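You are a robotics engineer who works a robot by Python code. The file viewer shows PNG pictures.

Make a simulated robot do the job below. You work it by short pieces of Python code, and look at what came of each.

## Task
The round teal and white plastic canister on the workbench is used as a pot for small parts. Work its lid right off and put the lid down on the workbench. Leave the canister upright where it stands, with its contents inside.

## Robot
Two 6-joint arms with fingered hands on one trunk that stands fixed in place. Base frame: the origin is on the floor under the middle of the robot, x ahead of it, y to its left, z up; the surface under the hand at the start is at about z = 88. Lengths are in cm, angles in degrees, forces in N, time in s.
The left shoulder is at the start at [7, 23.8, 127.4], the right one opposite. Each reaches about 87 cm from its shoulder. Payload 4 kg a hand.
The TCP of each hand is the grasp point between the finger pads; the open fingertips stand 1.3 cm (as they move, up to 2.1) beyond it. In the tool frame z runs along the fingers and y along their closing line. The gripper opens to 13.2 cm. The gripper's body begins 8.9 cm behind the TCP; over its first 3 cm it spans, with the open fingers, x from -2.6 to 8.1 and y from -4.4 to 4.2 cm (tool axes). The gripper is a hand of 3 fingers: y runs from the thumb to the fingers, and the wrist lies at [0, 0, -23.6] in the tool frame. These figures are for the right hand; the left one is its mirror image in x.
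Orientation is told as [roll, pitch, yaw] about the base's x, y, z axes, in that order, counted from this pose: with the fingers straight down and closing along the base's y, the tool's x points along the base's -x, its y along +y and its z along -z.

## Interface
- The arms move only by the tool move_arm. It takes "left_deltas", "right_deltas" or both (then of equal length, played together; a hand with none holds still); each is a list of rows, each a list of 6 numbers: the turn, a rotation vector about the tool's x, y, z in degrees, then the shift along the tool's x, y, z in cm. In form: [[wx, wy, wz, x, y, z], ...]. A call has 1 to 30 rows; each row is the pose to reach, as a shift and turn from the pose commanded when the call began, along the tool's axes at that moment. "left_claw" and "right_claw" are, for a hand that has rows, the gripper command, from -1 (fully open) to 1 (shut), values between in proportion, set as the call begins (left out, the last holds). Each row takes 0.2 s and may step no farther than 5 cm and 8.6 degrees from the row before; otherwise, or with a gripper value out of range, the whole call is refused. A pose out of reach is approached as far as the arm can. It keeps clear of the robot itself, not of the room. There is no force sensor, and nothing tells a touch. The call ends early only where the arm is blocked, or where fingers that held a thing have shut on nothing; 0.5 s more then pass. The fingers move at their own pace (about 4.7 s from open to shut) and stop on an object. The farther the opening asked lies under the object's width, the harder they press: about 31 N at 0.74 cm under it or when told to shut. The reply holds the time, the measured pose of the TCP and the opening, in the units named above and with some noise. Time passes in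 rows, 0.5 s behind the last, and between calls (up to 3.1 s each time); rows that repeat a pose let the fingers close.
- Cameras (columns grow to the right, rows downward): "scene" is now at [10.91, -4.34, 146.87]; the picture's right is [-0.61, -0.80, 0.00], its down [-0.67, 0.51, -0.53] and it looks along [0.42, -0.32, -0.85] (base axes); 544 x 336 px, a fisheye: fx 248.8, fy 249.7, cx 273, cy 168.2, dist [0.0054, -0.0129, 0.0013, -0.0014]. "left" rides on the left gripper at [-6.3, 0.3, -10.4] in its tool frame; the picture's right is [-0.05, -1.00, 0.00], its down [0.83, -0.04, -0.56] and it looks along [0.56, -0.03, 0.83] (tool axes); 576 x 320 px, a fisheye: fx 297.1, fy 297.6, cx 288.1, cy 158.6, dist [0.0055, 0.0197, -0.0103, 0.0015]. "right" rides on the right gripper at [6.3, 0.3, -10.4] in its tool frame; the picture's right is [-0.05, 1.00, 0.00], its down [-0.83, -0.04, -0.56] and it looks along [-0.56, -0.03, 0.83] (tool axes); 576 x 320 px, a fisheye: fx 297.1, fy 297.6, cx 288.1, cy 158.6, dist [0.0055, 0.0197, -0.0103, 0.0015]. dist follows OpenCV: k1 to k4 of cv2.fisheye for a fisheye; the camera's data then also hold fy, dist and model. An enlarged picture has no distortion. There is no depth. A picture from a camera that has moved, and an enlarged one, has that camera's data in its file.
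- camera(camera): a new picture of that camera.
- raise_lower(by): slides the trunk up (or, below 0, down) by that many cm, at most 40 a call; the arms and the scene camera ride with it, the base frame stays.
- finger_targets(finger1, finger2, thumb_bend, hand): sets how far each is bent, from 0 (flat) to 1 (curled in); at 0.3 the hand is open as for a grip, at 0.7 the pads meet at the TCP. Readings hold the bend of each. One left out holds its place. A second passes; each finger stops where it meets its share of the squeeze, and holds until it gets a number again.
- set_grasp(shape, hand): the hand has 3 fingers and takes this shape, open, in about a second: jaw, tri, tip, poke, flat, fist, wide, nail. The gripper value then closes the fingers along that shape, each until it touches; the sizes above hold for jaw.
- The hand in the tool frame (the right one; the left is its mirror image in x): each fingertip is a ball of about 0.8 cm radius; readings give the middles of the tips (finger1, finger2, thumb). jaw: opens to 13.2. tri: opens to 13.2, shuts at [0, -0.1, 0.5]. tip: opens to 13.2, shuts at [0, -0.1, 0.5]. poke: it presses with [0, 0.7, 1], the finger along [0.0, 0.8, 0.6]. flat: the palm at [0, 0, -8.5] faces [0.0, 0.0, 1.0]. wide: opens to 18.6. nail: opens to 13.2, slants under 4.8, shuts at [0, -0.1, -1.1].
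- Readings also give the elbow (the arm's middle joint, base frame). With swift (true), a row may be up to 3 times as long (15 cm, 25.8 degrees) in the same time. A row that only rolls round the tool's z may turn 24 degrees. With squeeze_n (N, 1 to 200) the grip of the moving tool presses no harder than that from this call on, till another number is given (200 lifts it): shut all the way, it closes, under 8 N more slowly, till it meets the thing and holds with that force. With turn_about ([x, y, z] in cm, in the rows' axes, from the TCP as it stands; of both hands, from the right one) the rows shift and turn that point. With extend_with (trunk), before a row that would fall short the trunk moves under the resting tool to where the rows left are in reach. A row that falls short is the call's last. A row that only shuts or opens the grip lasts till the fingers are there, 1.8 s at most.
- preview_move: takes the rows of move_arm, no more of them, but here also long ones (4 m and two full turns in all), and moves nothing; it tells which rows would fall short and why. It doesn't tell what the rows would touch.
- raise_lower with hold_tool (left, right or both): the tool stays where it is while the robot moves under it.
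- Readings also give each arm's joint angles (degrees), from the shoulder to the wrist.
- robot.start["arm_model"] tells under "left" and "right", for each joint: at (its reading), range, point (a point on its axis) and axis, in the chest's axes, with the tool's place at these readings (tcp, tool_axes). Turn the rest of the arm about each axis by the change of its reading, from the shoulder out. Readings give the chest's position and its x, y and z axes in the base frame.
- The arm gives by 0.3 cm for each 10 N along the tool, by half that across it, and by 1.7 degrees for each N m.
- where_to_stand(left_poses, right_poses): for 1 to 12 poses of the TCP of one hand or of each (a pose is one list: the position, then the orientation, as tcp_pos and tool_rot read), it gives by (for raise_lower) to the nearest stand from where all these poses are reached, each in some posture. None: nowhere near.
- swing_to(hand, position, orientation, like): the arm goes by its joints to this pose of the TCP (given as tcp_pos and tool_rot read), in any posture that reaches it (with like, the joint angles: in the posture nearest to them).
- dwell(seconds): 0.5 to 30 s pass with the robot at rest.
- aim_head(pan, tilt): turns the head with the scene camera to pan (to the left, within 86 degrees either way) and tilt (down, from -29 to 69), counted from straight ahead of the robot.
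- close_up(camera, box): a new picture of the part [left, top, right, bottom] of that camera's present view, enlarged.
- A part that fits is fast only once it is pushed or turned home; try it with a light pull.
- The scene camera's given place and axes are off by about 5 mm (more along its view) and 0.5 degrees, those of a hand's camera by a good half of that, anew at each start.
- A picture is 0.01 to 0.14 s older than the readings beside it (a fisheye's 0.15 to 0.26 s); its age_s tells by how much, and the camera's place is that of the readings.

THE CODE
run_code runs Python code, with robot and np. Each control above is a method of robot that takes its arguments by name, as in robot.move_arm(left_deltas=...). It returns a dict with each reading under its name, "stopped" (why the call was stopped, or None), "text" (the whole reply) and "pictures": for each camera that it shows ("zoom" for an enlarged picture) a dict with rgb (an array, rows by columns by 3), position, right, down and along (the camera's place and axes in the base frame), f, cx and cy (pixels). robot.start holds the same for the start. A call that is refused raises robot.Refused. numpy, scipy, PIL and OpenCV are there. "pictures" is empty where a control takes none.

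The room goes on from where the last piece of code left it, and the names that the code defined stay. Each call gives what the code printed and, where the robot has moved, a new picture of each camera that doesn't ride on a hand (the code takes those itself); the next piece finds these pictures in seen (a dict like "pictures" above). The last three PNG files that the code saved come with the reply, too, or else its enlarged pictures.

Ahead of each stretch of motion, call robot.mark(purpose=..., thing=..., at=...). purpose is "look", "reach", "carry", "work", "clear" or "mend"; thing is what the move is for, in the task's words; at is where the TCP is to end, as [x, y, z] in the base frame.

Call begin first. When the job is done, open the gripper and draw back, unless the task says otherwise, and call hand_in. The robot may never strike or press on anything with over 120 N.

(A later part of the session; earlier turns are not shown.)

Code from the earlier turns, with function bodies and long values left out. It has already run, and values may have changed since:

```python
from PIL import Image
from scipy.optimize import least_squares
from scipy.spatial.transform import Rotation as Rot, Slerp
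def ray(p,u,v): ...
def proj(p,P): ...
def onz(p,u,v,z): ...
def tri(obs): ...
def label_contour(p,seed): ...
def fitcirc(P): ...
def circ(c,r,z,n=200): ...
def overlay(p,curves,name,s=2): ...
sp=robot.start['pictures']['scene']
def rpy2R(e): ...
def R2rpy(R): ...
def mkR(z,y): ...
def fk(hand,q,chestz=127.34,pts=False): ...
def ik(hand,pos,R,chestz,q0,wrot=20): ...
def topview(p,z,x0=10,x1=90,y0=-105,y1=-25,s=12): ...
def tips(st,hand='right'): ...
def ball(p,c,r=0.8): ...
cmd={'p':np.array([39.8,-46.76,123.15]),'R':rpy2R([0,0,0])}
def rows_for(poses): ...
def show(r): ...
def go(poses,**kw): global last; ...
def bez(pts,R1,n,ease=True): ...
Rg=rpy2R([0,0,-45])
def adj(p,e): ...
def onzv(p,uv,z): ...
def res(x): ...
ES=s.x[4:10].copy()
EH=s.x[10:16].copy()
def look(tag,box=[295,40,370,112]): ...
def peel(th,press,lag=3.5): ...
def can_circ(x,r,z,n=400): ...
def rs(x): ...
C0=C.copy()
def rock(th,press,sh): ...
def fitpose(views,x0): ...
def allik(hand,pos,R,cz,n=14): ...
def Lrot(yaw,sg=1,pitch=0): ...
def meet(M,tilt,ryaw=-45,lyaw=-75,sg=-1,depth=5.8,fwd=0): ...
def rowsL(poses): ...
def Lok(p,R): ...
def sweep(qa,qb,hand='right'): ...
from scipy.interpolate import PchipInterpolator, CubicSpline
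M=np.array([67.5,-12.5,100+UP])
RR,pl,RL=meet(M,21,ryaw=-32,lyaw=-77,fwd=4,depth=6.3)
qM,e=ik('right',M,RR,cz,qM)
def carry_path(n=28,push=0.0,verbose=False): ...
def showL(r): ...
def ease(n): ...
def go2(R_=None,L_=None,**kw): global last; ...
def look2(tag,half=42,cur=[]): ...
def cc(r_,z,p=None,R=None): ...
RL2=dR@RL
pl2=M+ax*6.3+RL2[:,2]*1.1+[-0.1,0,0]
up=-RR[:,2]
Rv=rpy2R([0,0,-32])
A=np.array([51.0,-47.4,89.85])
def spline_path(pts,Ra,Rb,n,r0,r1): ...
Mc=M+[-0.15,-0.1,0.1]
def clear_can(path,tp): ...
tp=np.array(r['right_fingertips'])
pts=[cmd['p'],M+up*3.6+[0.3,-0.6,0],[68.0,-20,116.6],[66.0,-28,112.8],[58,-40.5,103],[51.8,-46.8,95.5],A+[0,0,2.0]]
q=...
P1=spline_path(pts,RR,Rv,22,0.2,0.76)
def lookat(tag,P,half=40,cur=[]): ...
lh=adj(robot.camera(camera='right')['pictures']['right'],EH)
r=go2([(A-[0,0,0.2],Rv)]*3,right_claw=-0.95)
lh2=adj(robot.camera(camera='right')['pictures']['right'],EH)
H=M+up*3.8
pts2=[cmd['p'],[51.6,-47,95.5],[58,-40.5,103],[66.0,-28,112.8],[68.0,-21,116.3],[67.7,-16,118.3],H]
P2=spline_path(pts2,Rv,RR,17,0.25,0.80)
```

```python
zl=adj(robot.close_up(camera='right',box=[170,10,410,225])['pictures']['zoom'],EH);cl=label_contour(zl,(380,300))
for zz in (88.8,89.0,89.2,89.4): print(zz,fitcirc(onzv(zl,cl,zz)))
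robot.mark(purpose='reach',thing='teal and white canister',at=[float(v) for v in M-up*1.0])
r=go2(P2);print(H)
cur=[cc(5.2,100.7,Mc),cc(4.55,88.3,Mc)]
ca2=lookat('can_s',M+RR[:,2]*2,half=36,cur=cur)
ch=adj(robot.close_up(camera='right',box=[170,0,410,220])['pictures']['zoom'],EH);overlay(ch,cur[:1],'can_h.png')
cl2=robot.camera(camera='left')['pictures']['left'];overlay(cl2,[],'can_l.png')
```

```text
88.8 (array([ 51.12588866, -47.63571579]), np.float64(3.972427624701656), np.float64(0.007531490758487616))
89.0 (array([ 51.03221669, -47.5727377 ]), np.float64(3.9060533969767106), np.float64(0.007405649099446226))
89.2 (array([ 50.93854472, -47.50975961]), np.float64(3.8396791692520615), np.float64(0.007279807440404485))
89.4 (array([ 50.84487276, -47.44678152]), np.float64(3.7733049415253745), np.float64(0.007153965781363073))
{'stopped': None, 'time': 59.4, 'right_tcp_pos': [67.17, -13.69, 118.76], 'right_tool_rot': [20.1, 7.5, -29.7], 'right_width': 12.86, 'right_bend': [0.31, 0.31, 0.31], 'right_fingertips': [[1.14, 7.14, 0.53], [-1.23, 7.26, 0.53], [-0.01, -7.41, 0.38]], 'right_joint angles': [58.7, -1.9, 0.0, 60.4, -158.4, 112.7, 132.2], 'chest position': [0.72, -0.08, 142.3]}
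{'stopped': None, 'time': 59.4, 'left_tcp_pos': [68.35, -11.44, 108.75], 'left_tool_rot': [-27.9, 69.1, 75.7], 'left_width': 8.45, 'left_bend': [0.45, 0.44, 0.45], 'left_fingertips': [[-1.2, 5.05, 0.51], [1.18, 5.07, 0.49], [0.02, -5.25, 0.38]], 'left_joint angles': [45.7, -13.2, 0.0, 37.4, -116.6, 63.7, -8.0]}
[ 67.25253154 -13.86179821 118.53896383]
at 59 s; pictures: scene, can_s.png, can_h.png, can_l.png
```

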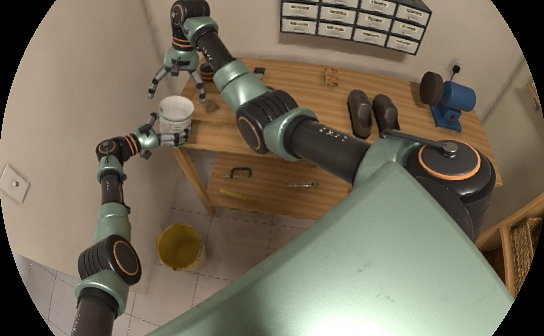

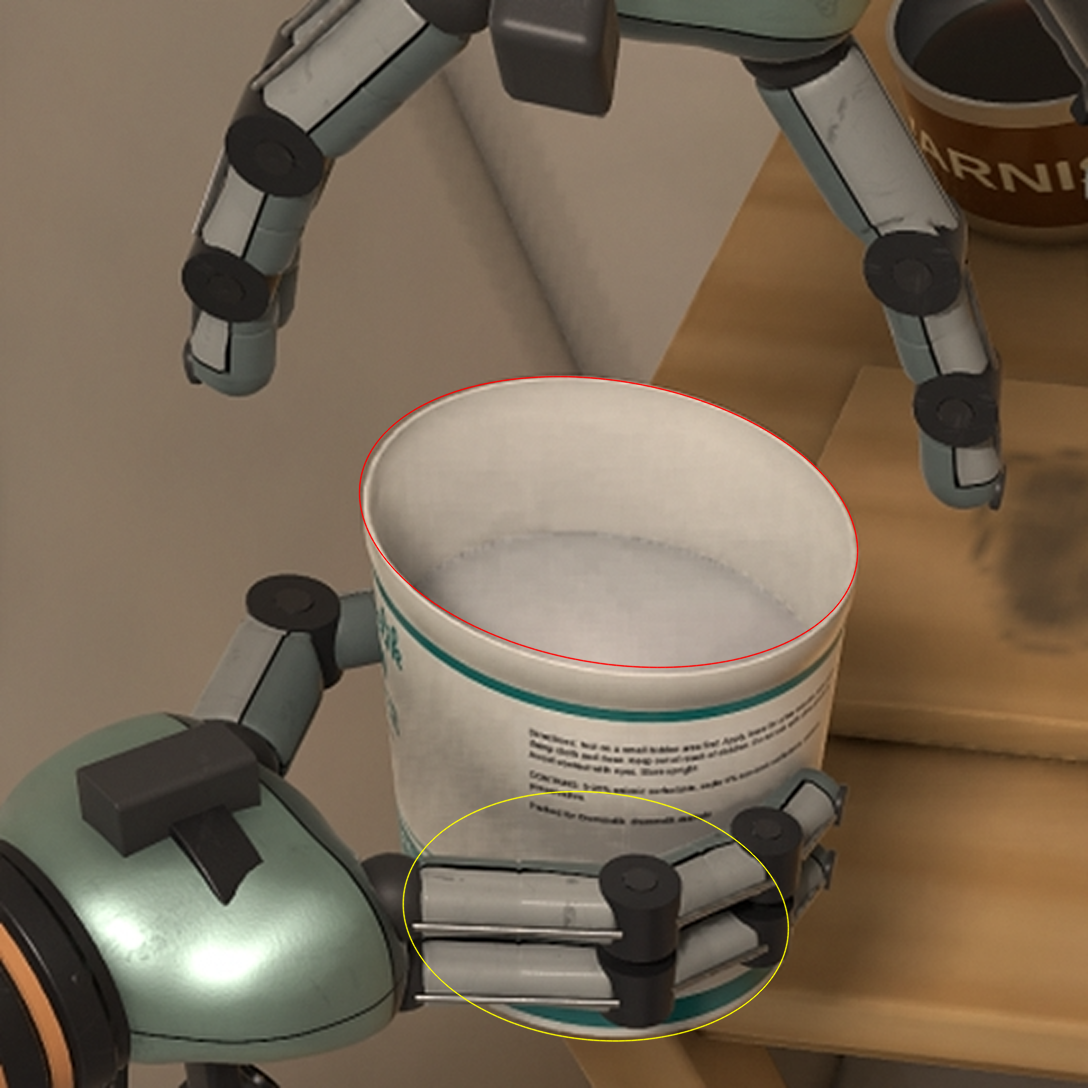

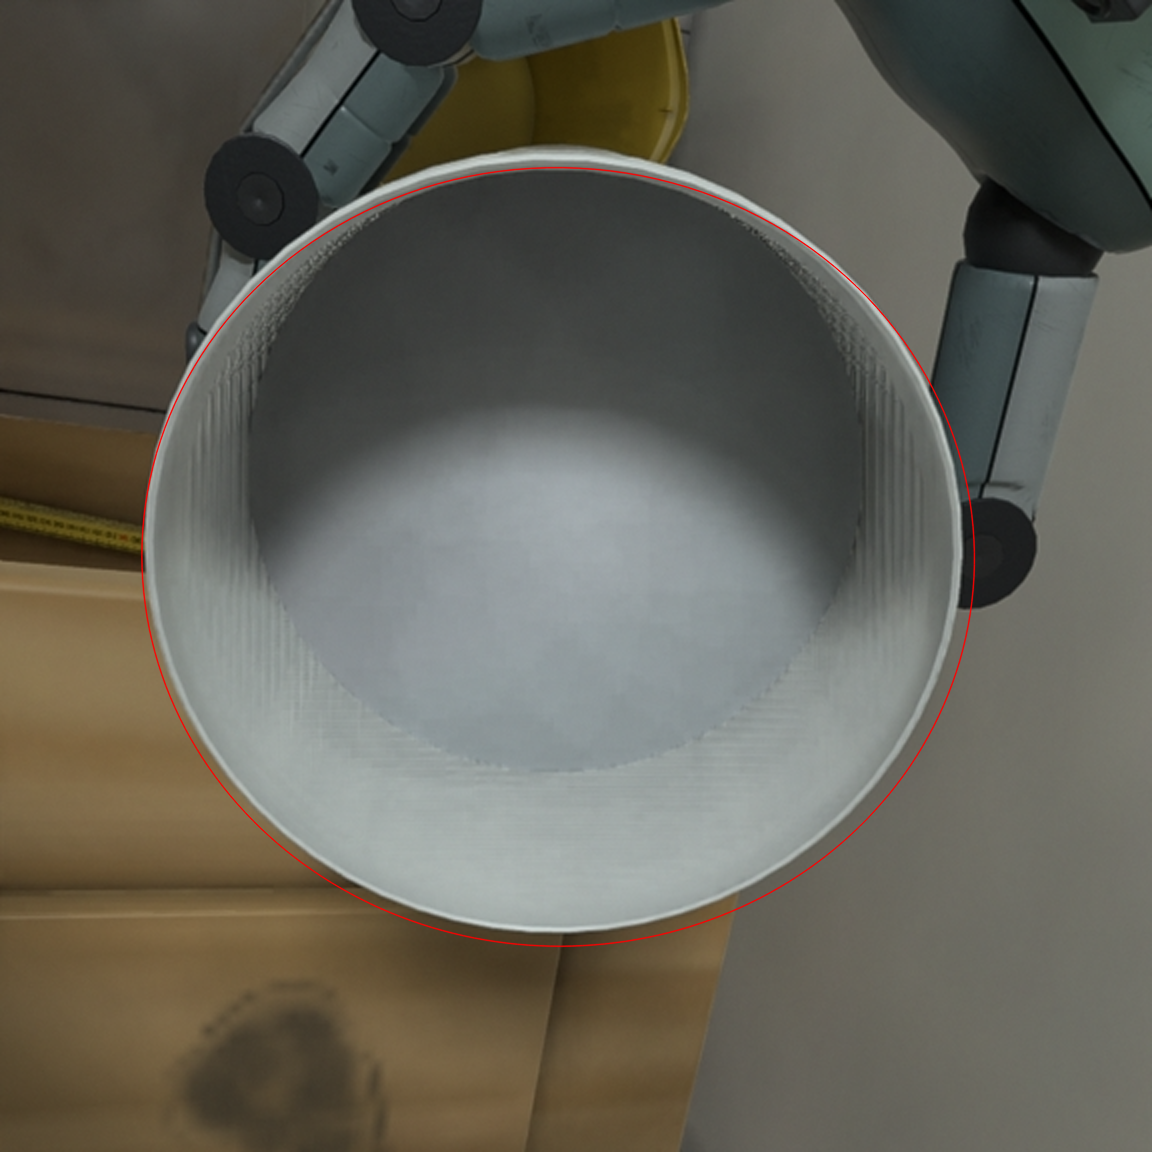

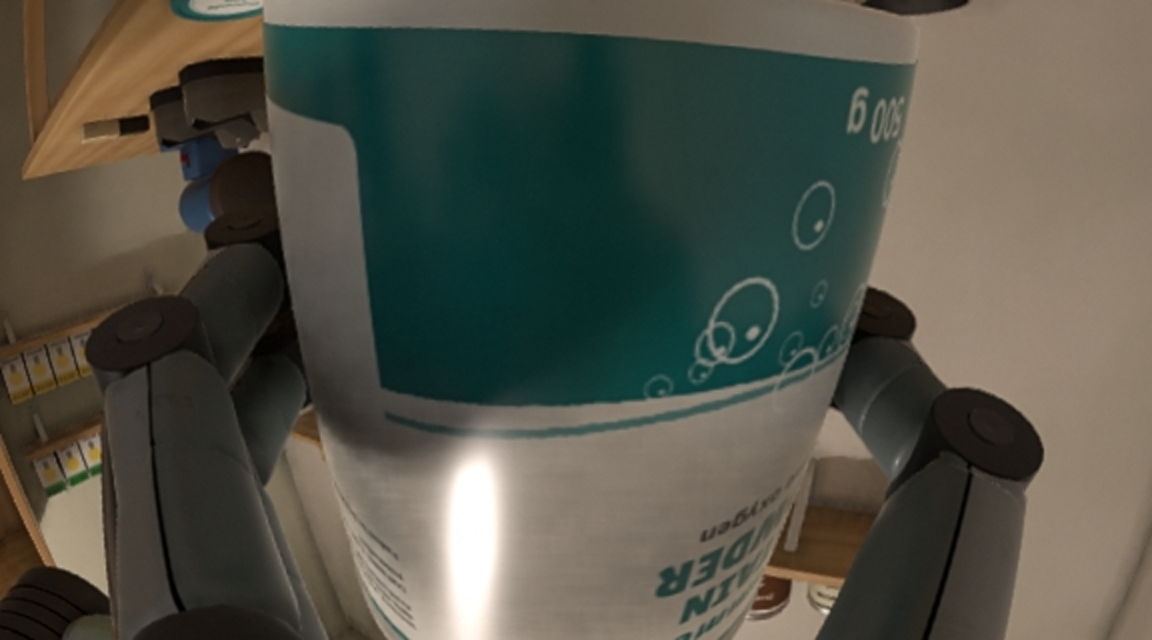

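```python
rim_h=np.array([(145,545),(962,550),(552,932),(552,152),(235,785),(870,787),(262,278),(848,290),(400,902),(720,897)])/2
rim_s=np.array([(362,497),(856,555),(565,378),(655,677),(440,400),(760,420),(470,628),(800,645)])/2
base_s=np.array([(612,1038),(540,1025),(700,1024),(750,998)])/2
def cpose(x): return Mc+RR@x[:3], RR@Rot.from_rotvec([x[3],x[4],0],degrees=True).as_matrix()
def rs2(x):
    p,R=cpose(x);o=[]
    for cam,pt,rad,z in((ch,rim_h,x[5],100.7),(ca2,rim_s,x[5],100.7),(ca2,base_s,4.55,88.3)):
        c=p+R[:,2]*(100.4-z);n=R[:,2];d=np.array([ray(cam,u,v) for u,v in pt])
        P=cam['position']+d*(((c-cam['position'])@n)/(d@n))[:,None];o+=list(np.linalg.norm(P-c,axis=1)-rad)
    return np.r_[o,x[3]*0.03,x[4]*0.03]
s2=least_squares(rs2,[0,0,0,0,0,5.2]);print(s2.x.round(2),s2.fun.round(2))
pc,Rc2=cpose(s2.x)
off=np.array([-0.12,0.05,0.17])
G2=pc+Rc2[:,2]*1.0-off;print(G2,R2rpy(Rc2))
if np.abs(s2.x[:3]).max()<0.8 and np.abs(s2.x[3:5]).max()<4:
    robot.mark(purpose='reach',thing='teal and white canister',at=[float(v) for v in G2])
    r=go2(bez([G2-Rc2[:,2]*2,G2],Rc2,5),right_claw=-0.85)
    r=go2([(G2,Rc2)],right_claw=1,squeeze_n=31)
ea,eh,el_=look2('e')
```

```text
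[ 0.23 -0.08 -0.04 -0.01 -2.39  5.07] [-0.05  0.04 -0.08  0.02 -0.08 -0.03 -0.1  -0.07 -0.1  -0.07  0.11  0.05
 -0.02  0.02  0.08  0.24 -0.07  0.1   0.05 -0.03  0.02  0.02 -0.   -0.07]
[ 67.323906   -12.27850432 114.03426812] [ 19.98506298   5.241591   -30.75527057]
{'stopped': None, 'time': 60.8, 'right_tcp_pos': [67.19, -12.18, 114.1], 'right_tool_rot': [19.8, 5.4, -30.8], 'right_width': 12.11, 'right_bend': [0.33, 0.33, 0.34], 'right_fingertips': [[1.17, 6.86, 0.51], [-1.26, 6.89, 0.63], [-0.02, -7.06, 0.38]], 'right_joint angles': [53.8, -4.3, 0.0, 61.3, -162.5, 107.2, 131.4], 'chest position': [0.72, -0.07, 142.3]}
{'stopped': None, 'time': 60.8, 'left_tcp_pos': [68.35, -11.43, 108.75], 'left_tool_rot': [-27.8, 69.2, 75.7], 'left_width': 8.45, 'left_bend': [0.45, 0.44, 0.45], 'left_fingertips': [[-1.2, 5.05, 0.51], [1.18, 5.07, 0.49], [0.02, -5.25, 0.38]], 'left_joint angles': [45.7, -13.2, 0.0, 37.4, -116.6, 63.7, -8.0]}
{'stopped': None, 'time': 62.9, 'right_tcp_pos': [67.19, -12.2, 114.12], 'right_tool_rot': [19.8, 5.4, -30.8], 'right_width': 9.1, 'right_bend': [0.43, 0.42, 0.43], 'right_fingertips': [[1.2, 5.22, 0.54], [-1.24, 5.51, 0.55], [0.0, -5.48, 0.47]], 'right_joint angles': [53.8, -4.2, 0.0, 61.3, -162.5, 107.3, 131.4], 'chest position': [0.72, -0.07, 142.3]}
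{'stopped': None, 'time': 62.9, 'left_tcp_pos': [68.36, -11.45, 108.75], 'left_tool_rot': [-27.8, 69.1, 75.7], 'left_width': 8.45, 'left_bend': [0.45, 0.44, 0.45], 'left_fingertips': [[-1.2, 5.05, 0.51], [1.18, 5.07, 0.49], [0.02, -5.25, 0.38]], 'left_joint angles': [45.8, -13.2, 0.0, 37.4, -116.7, 63.7, -8.0]}
at 63 s; pictures: scene, e_s.png, e_h.png, e_l.png
```

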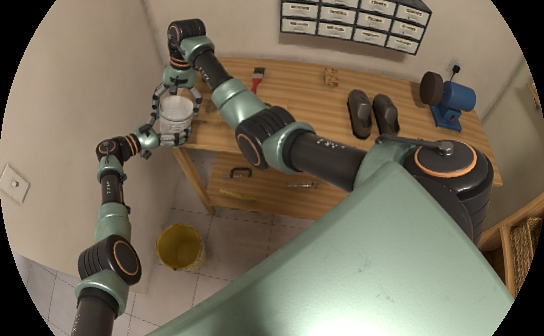

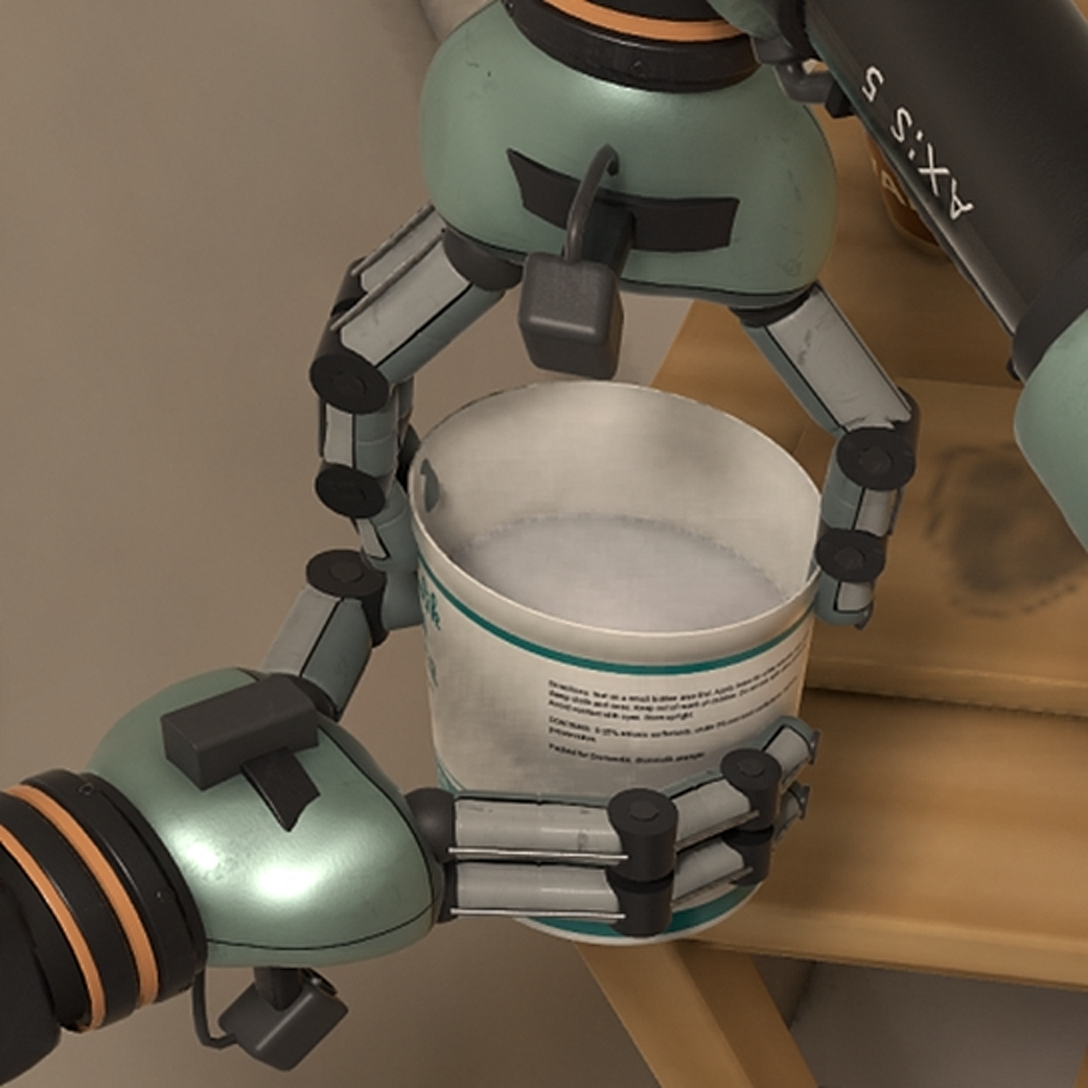

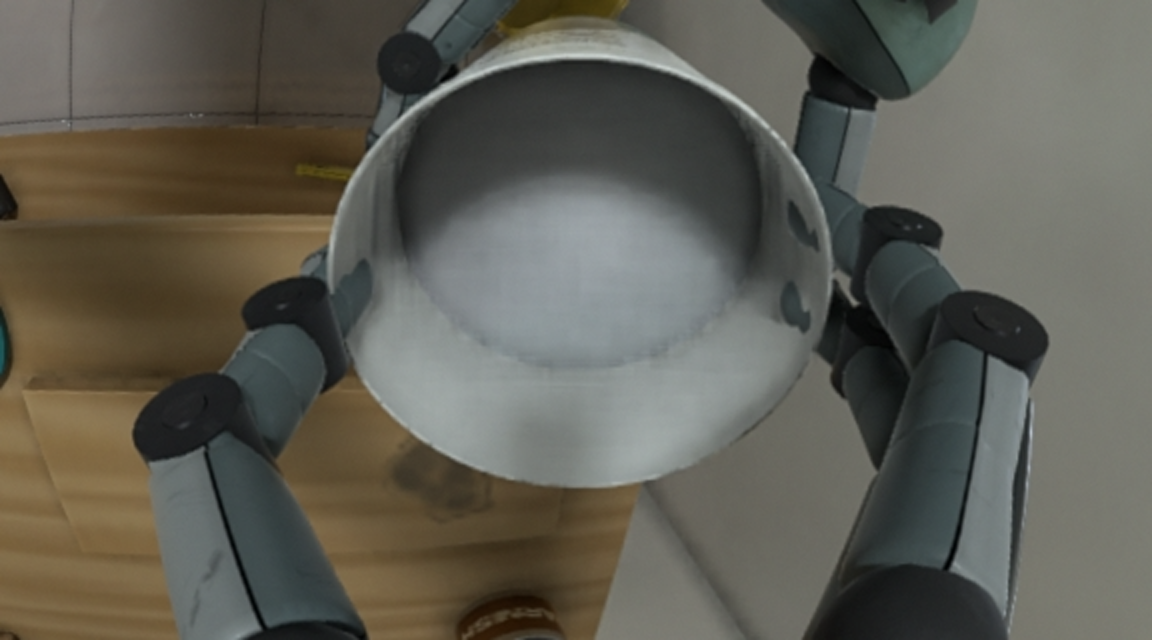

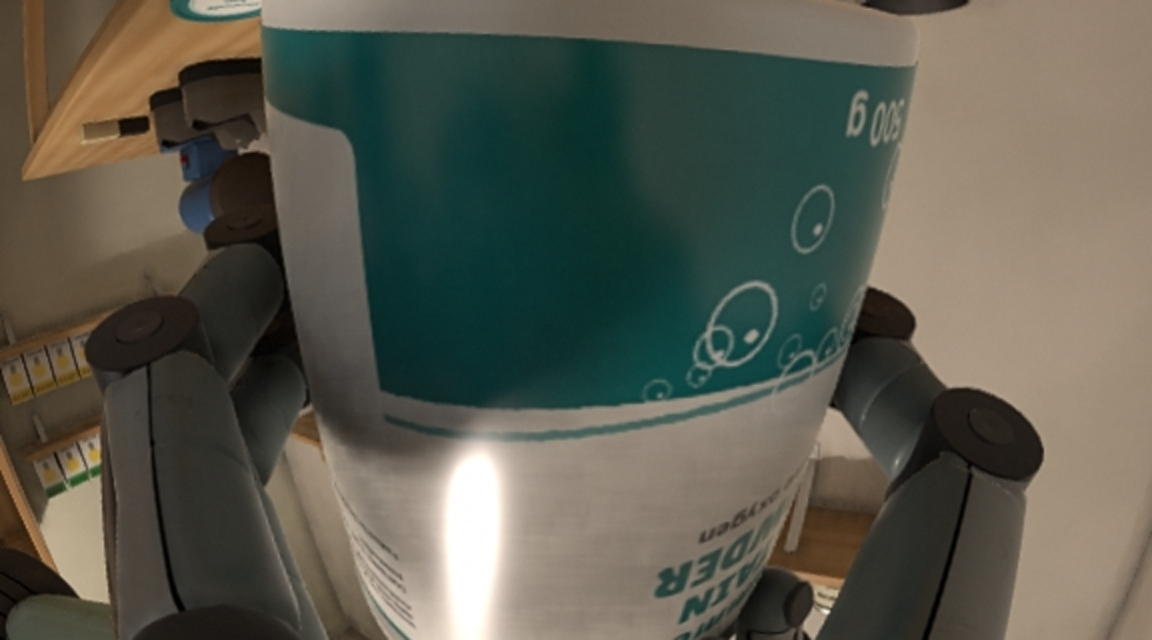

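```python
Lback=np.array([60,10,116.])
robot.mark(purpose='clear',thing='body of the teal and white canister',at=[float(v) for v in Lback])
r=go2(L_=[(pl2,RL2)],left_claw=-1)
F=np.array([C0[0]+0.1,C0[1],99.1])
pts3=[G2,G2+RL2[:,2]*4+[-0.2,0,0.3],[66.8,-27,109.5],[60.5,-43,106.3],[54.2,-57.5,103.6],F+[0,0,1.6],F]
P3=spline_path(pts3,Rc2,Rg,26,0.02,0.62)
Lc=[pl2,pl2-RL2[:,2]*12,Lback]
uu=np.minimum(np.arange(1,27)/16,1);uu=0.4*uu+0.6*(3*uu**2-2*uu**3)
L3=[((1-t)**2*Lc[0]+2*t*(1-t)*Lc[1]+t*t*Lc[2],RL2) for t in uu]
q=np.array(r['right_joint angles'])
for (p,R),(lp_,_) in zip(P3,L3):
    q,e=ik('right',p,R,142.3,q);print(p.round(1),q.round(0),round(e,2),'can in left frame',(RL2.T@(p+R[:,2]*5.3-lp_)).round(1))
print(robot.preview_move(right_deltas=rows_for(P3),left_deltas=rowsL(L3))['text'])
fa,fh,fl=look2('f')
```

```text
{'stopped': None, 'time': 64.2, 'right_tcp_pos': [67.26, -12.26, 113.89], 'right_tool_rot': [19.5, 5.5, -30.9], 'right_width': 9.02, 'right_bend': [0.43, 0.42, 0.43], 'right_fingertips': [[1.2, 5.22, 0.54], [-1.19, 5.48, 0.55], [-0.06, -5.59, 0.5]], 'right_joint angles': [53.8, -4.3, 0.0, 61.1, -162.7, 107.1, 131.3], 'chest position': [0.72, -0.07, 142.3]}
{'stopped': None, 'time': 64.2, 'left_tcp_pos': [68.32, -11.24, 108.74], 'left_tool_rot': [-27.8, 69.1, 75.7], 'left_width': 13.19, 'left_bend': [0.3, 0.3, 0.29], 'left_fingertips': [[-1.23, 7.45, 0.52], [1.24, 7.41, 0.48], [0.06, -7.6, 0.46]], 'left_joint angles': [45.7, -13.2, 0.0, 37.7, -116.8, 63.8, -7.7]}
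[ 67.6 -13.  113.8] [  55.   -3.    0.   58. -162.  105.  130.] 0.0 can in left frame [0.1 0.1 0.6]
[ 67.8 -14.1 113.6] [  56.   -2.    0.   56. -161.  105.  129.] 0.0 can in left frame [0.2 0.1 2.8]
[ 68.1 -15.4 113.2] [  56.   -1.    0.   55. -162.  104.  129.] 0.0 can in left frame [0.3 0.2 5.6]
[ 68.1 -17.  112.8] [  56.    0.    0.   54. -162.  104.  128.] 0.0 can in left frame [0.4 0.6 8.8]
[ 68.  -18.8 112.2] [  56.    2.    0.   54. -162.  104.  128.] 0.0 can in left frame [ 0.5  1.1 12.4]
[ 67.8 -20.8 111.5] [  55.    3.    0.   54. -162.  104.  127.] 0.0 can in left frame [ 0.5  1.8 16.3]
[ 67.5 -23.  110.7] [  55.    5.    0.   54. -163.  104.  127.] 0.0 can in left frame [ 0.6  2.5 20.5]
[ 67.1 -25.3 110. ] [  54.    7.    0.   53. -163.  104.  126.] 0.0 can in left frame [ 0.7  3.4 24.8]
[ 66.7 -27.7 109.3] [  54.    9.    0.   53. -163.  104.  125.] 0.0 can in left frame [ 1.   4.3 29.2]
[ 66.  -30.2 108.8] [  53.   11.    0.   54. -164.  104.  125.] 0.0 can in left frame [ 1.4  5.4 33.5]
[ 65.1 -32.7 108.2] [  51.   13.    0.   55. -164.  105.  124.] 0.0 can in left frame [ 1.9  6.7 37.7]
[ 64.  -35.3 107.7] [  50.   15.    0.   56. -164.  106.  124.] 0.0 can in left frame [ 2.4  8.2 41.8]
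[ 62.8 -37.9 107.2] [  48.   18.    0.   58. -163.  106.  124.] 0.0 can in left frame [ 3.   9.7 45.6]
[ 61.6 -40.5 106.8] [  47.   20.    0.   59. -163.  107.  123.] 0.0 can in left frame [ 3.6 11.4 49.3]
[ 60.5 -43.1 106.3] [  45.   23.    0.   59. -163.  106.  123.] 0.0 can in left frame [ 4.1 12.9 52.7]
[ 59.4 -45.6 105.9] [  44.   26.    0.   59. -161.  106.  122.] 0.0 can in left frame [ 4.7 14.5 55.7]
[ 58.3 -48.2 105.5] [  43.   29.    0.   59. -159.  105.  120.] 0.0 can in left frame [ 5.4 16.1 57.9]
[ 57.2 -50.7 105.2] [  42.   32.    0.   58. -157.  103.  118.] 0.0 can in left frame [ 6.  17.7 60. ]
[ 56.2 -52.9 104.8] [  42.   34.    0.   56. -155.  102.  116.] 0.0 can in left frame [ 6.6 19.2 61.9]
[ 55.3 -55.  104.4] [  41.   36.    0.   54. -153.  101.  115.] 0.0 can in left frame [ 7.  20.5 63.7]
[ 54.6 -56.7 103.9] [  41.   38.    0.   52. -152.   99.  113.] 0.0 can in left frame [ 7.1 21.7 65.3]
[ 53.9 -58.2 103.3] [  41.   39.    0.   50. -152.   97.  111.] 0.0 can in left frame [ 7.1 22.7 66.7]
[ 53.3 -59.6 102.1] [  41.   40.    0.   46. -151.   95.  109.] 0.0 can in left frame [ 6.6 23.8 68.1]
[ 53.  -60.3 101. ] [  42.   40.    0.   43. -152.   92.  107.] 0.0 can in left frame [ 5.8 24.5 69.1]
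[ 52.9 -60.3  99.9] [  42.   39.    0.   41. -152.   90.  107.] 0.0 can in left frame [ 4.8 24.6 69.4]
[ 52.9 -60.3  99.1] [  42.   39.    0.   39. -153.   89.  106.] 0.0 can in left frame [ 4.  24.8 69.7]
every row is in reach
left fingertips at the last pose, as now bent (base frame): [[53.1, 8.4, 113.5], [52.9, 7.6, 115.7], [67.5, 11.1, 117.1]]
right fingertips at the last pose, as now bent (base frame): [[55.7, -55.7, 98.7], [57.6, -57.2, 98.6], [48.9, -64.2, 98.8]]
at 64 s; pictures: scene, f_s.png, f_h.png, f_l.png
```

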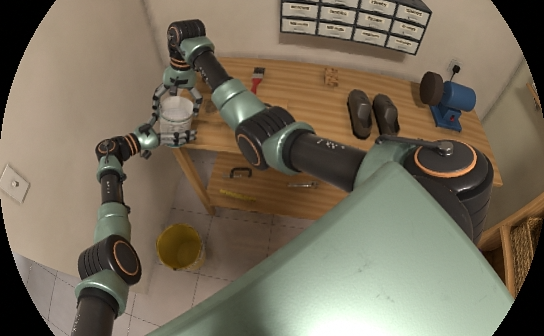

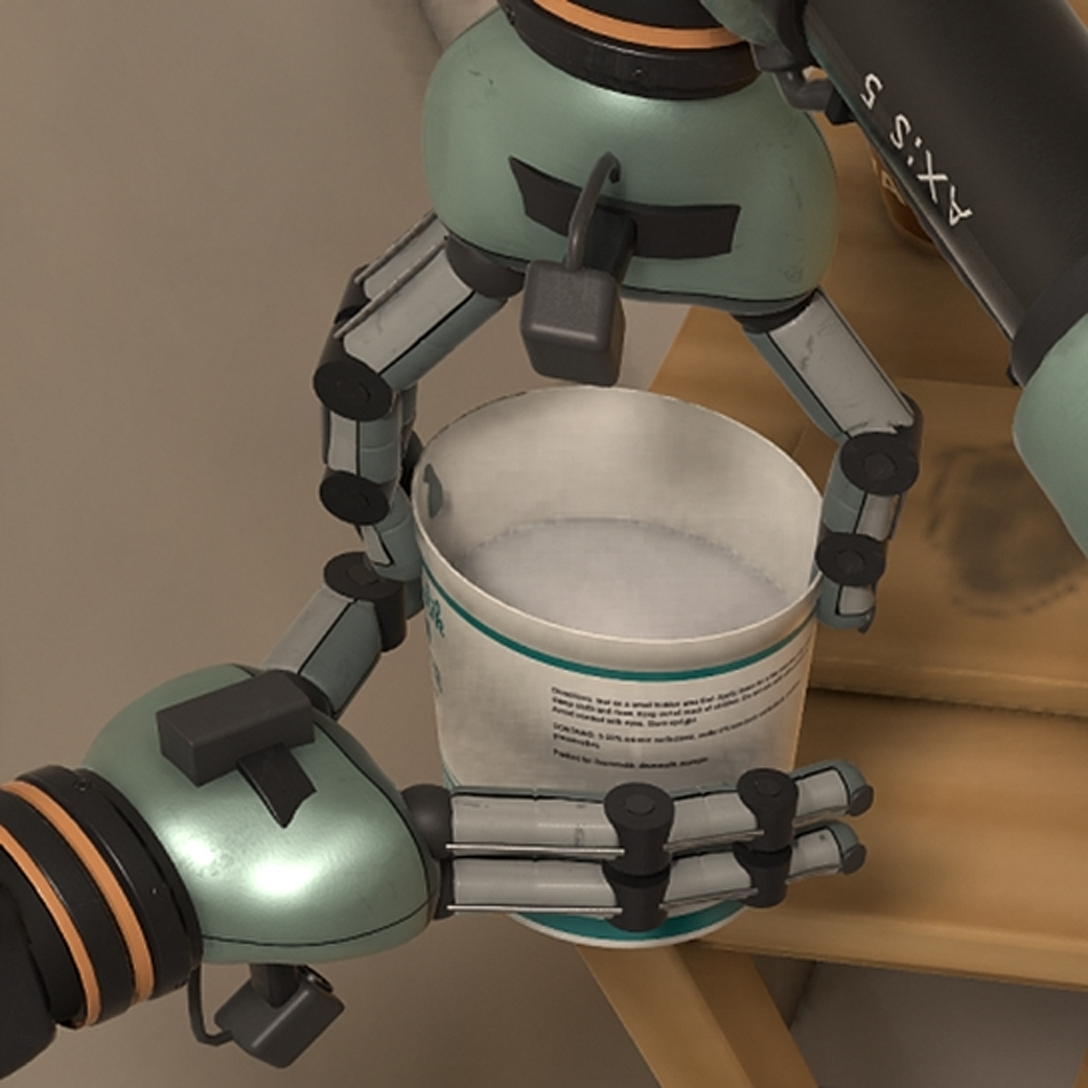

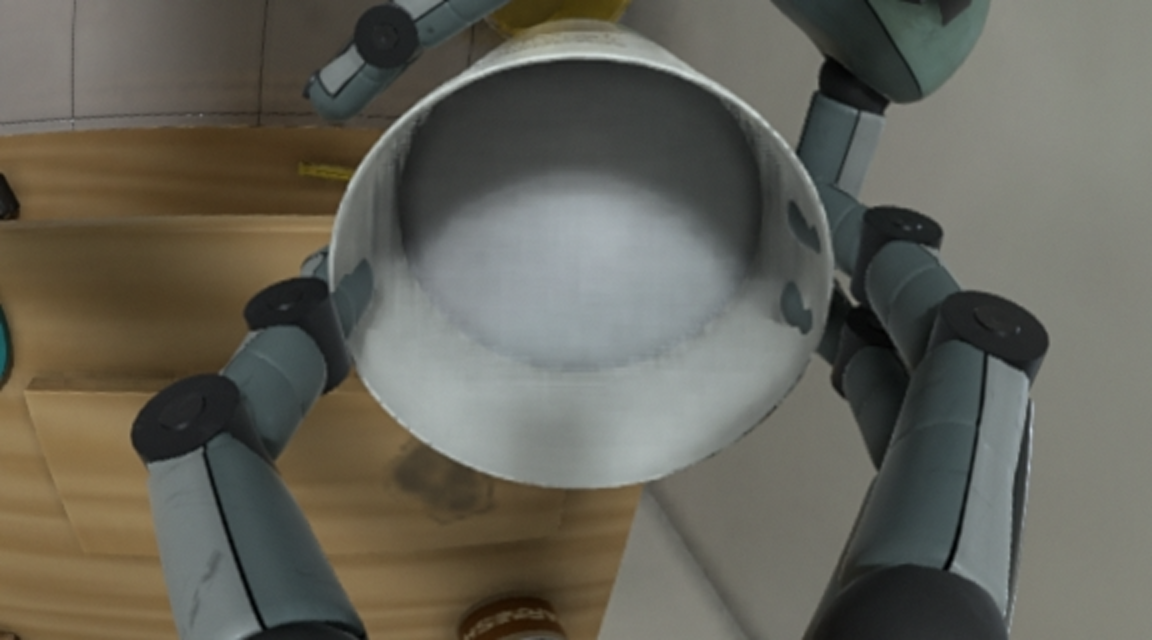

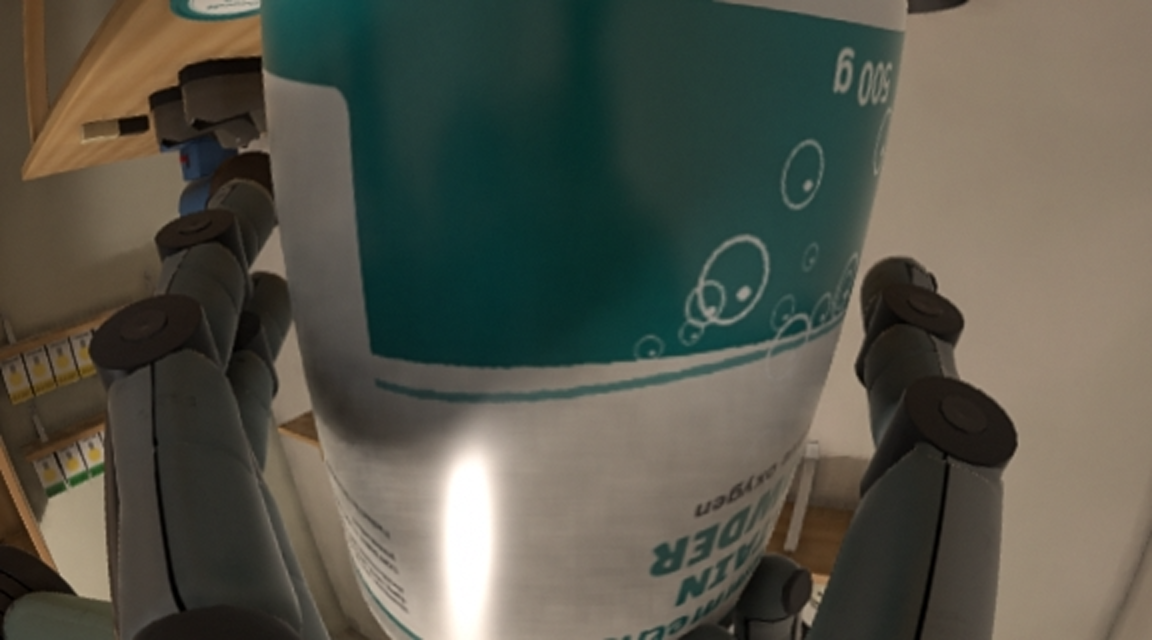

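```python
F=np.array([C0[0]+0.1,C0[1],99.15])
pts3[-1]=F+[0,0,0.65];pts3[-2]=F+[0,0,2.0]
P3=spline_path(pts3,Rc2,Rg,24,0.05,0.78)+[(F+[0,0,0.28],Rg),(F,Rg)]
pv=robot.preview_move(right_deltas=rows_for(P3),left_deltas=rowsL(L3))['text'];print(pv)
if 'every row' in pv:
    robot.mark(purpose='carry',thing='teal and white canister',at=[float(v) for v in F])
    r=go2(P3,L3)
da=lookat('d_s',np.r_[C0,92],half=40,cur=[circ(C0,4.55,88.3)])
dh=adj(robot.camera(camera='right')['pictures']['right'],EH);overlay(dh,[circ(C0,5.1,100.7),circ(C0,4.55,88.3)],'d_h.png')
l_=robot.camera(camera='left')['pictures']['left'];u,v=proj(l_,np.r_[C0,94])[0];print(u,v)
dl=robot.close_up(camera='left',box=[int(u-55),int(max(0,v-45)),int(u+55),int(v+45)])['pictures']['zoom']
Image.fromarray(dl['rgb'][::-1,::-1]).resize((1000,1000),Image.LANCZOS).save('d_l.png')
```

```text
every row is in reach
left fingertips at the last pose, as now bent (base frame): [[53.1, 8.4, 113.5], [52.9, 7.6, 115.7], [67.5, 11.1, 117.1]]
right fingertips at the last pose, as now bent (base frame): [[55.7, -55.7, 98.8], [57.6, -57.2, 98.7], [48.9, -64.2, 98.9]]
{'stopped': None, 'time': 70.6, 'right_tcp_pos': [52.82, -60.26, 99.45], 'right_tool_rot': [-0.1, -0.3, -45.1], 'right_width': 9.02, 'right_bend': [0.43, 0.42, 0.43], 'right_fingertips': [[1.2, 5.22, 0.54], [-1.21, 5.45, 0.47], [0.02, -5.46, 0.38]], 'right_joint angles': [40.1, 39.6, 0.0, 43.5, -151.0, 90.7, 107.5], 'chest position': [0.37, -0.02, 142.37]}
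{'stopped': None, 'time': 70.6, 'left_tcp_pos': [59.93, 10.0, 116.1], 'left_tool_rot': [-27.8, 69.1, 75.7], 'left_width': 13.19, 'left_bend': [0.29, 0.3, 0.25], 'left_fingertips': [[-1.23, 7.45, 0.52], [1.24, 7.41, 0.48], [0.06, -7.6, 0.46]], 'left_joint angles': [25.6, 12.0, 0.0, 84.8, -100.7, 83.9, 13.7]}
194.67068138771396 22.27749314376814
at 71 s; pictures: scene, d_s.png, d_h.png, d_l.png
```

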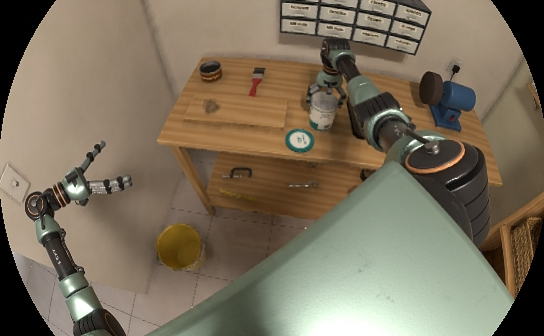

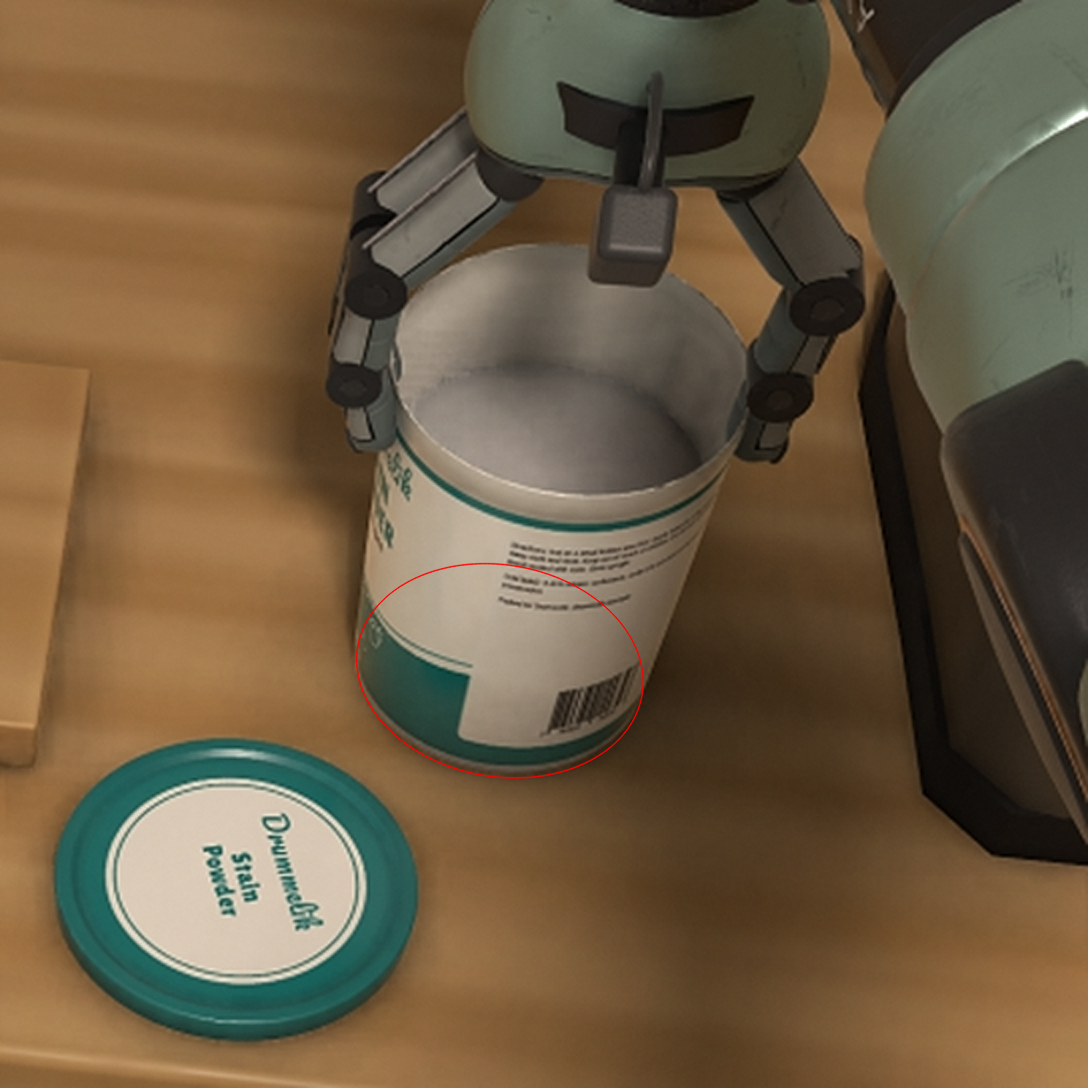

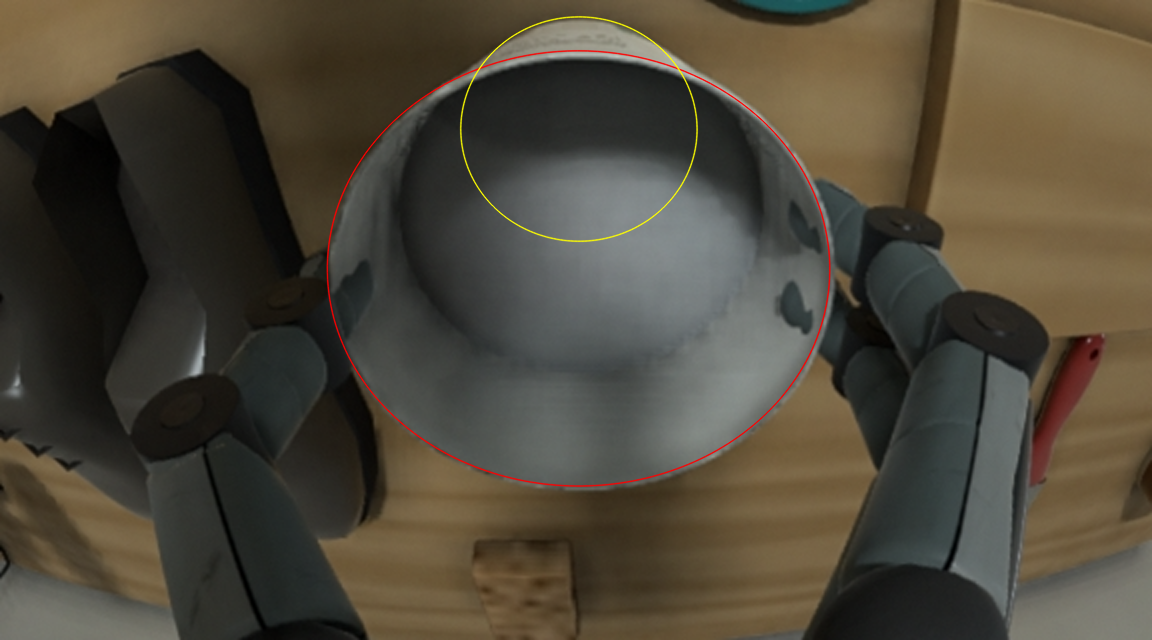

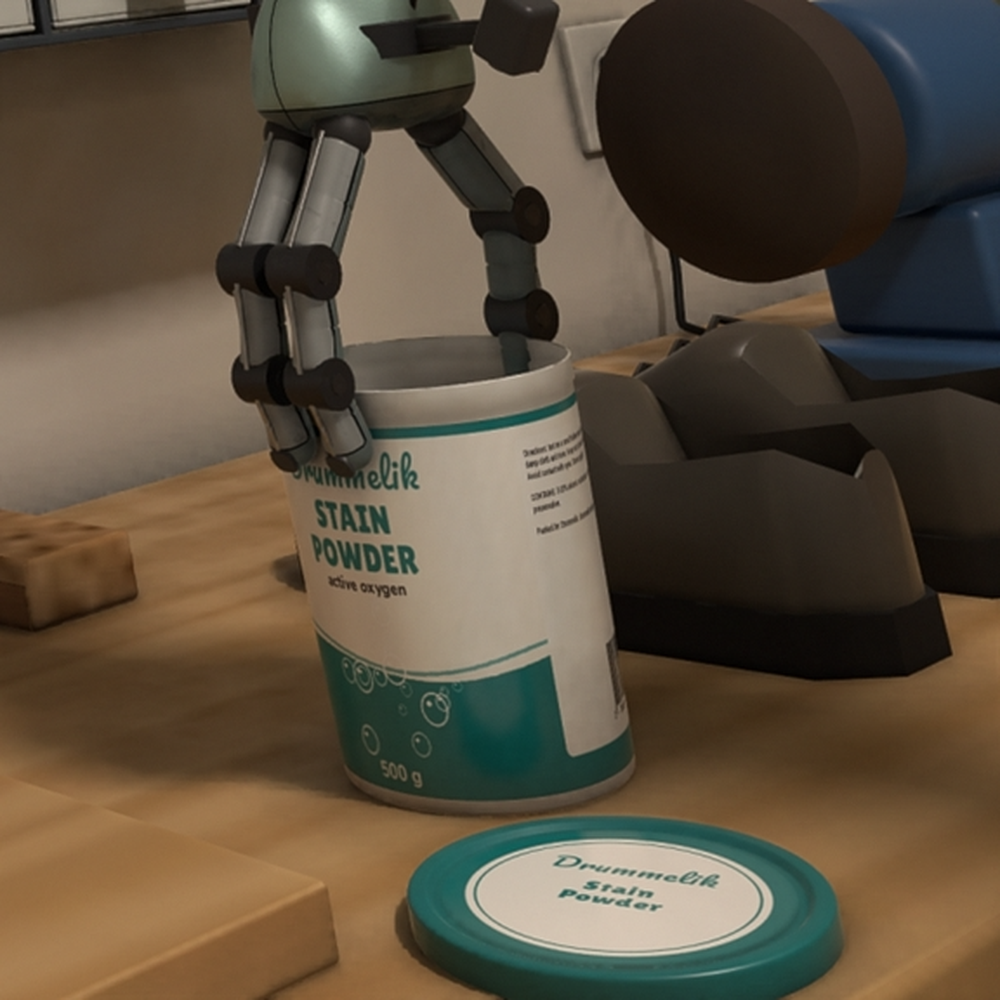

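```python
E=np.array([51.5,-58.8,114.]);RE=Rot.from_rotvec(np.array([-0.707,-0.707,0])*10,degrees=True).as_matrix()@Rg
P4=spline_path([F,F+[0,0,5],E],Rg,RE,8,0.3,1.0)
pv=robot.preview_move(right_deltas=rows_for(P4))['text'];print(pv,RE[:,2])
robot.mark(purpose='clear',thing='teal and white canister',at=[float(v) for v in E])
r=go2([(F,Rg)],right_claw=-1)
if 'every row' in pv and r['right_width']>12.3: r=go2(P4)
fa=lookat('end_s',np.r_[C0,92],half=45,cur=[circ(C0,4.55,88.3),circ(C0,5.1,100.7)])
fh=adj(robot.camera(camera='right')['pictures']['right'],EH);overlay(fh,[circ(C0,5.1,100.7)],'end_h.png')
fs=adj(robot.camera(camera='scene')['pictures']['scene'],ES)
Image.fromarray(np.hstack([topview(adj(sp,ES),88.3,10,120,-110,0,7),topview(fs,88.3,10,120,-110,0,7)])).save('end_top.png')
```

```text
every row is in reach
right fingertips at the last pose, as now bent (base frame): [[54.4, -54.2, 113.4], [56.2, -55.8, 113.8], [47.6, -62.7, 113.7]] [ 0.12276945 -0.12276945 -0.98481233]
{'stopped': None, 'time': 72.0, 'right_tcp_pos': [52.86, -60.16, 99.33], 'right_tool_rot': [0.0, -0.1, -45.0], 'right_width': 13.17, 'right_bend': [0.3, 0.3, 0.3], 'right_fingertips': [[1.21, 7.38, 0.55], [-1.17, 7.36, 0.58], [0.0, -7.51, 0.32]], 'right_joint angles': [40.0, 39.6, 0.0, 43.4, -150.7, 90.5, 107.4], 'chest position': [0.39, -0.14, 142.27]}
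{'stopped': None, 'time': 72.0, 'left_tcp_pos': [59.95, 10.0, 116.09], 'left_tool_rot': [-27.8, 69.0, 75.8], 'left_width': 13.19, 'left_bend': [0.29, 0.3, 0.25], 'left_fingertips': [[-1.23, 7.45, 0.52], [1.24, 7.41, 0.48], [0.06, -7.6, 0.46]], 'left_joint angles': [25.6, 12.0, 0.0, 84.8, -100.6, 83.9, 13.7]}
{'stopped': None, 'time': 74.2, 'right_tcp_pos': [51.29, -58.7, 114.14], 'right_tool_rot': [-0.1, -9.8, -45.0], 'right_width': 13.17, 'right_bend': [0.3, 0.3, 0.29], 'right_fingertips': [[1.21, 7.38, 0.55], [-1.17, 7.36, 0.58], [-0.04, -7.57, 0.36]], 'right_joint angles': [29.3, 52.8, 0.0, 80.6, -137.1, 105.3, 124.8], 'chest position': [0.37, -0.15, 142.27]}
{'stopped': None, 'time': 74.2, 'left_tcp_pos': [59.97, 9.99, 116.09], 'left_tool_rot': [-27.8, 69.0, 75.8], 'left_width': 13.19, 'left_bend': [0.29, 0.3, 0.25], 'left_fingertips': [[-1.23, 7.45, 0.52], [1.24, 7.41, 0.48], [0.06, -7.6, 0.46]], 'left_joint angles': [25.7, 12.0, 0.0, 84.7, -100.7, 83.9, 13.6]}
at 74 s; pictures: scene, end_s.png, end_h.png, end_top.png
```

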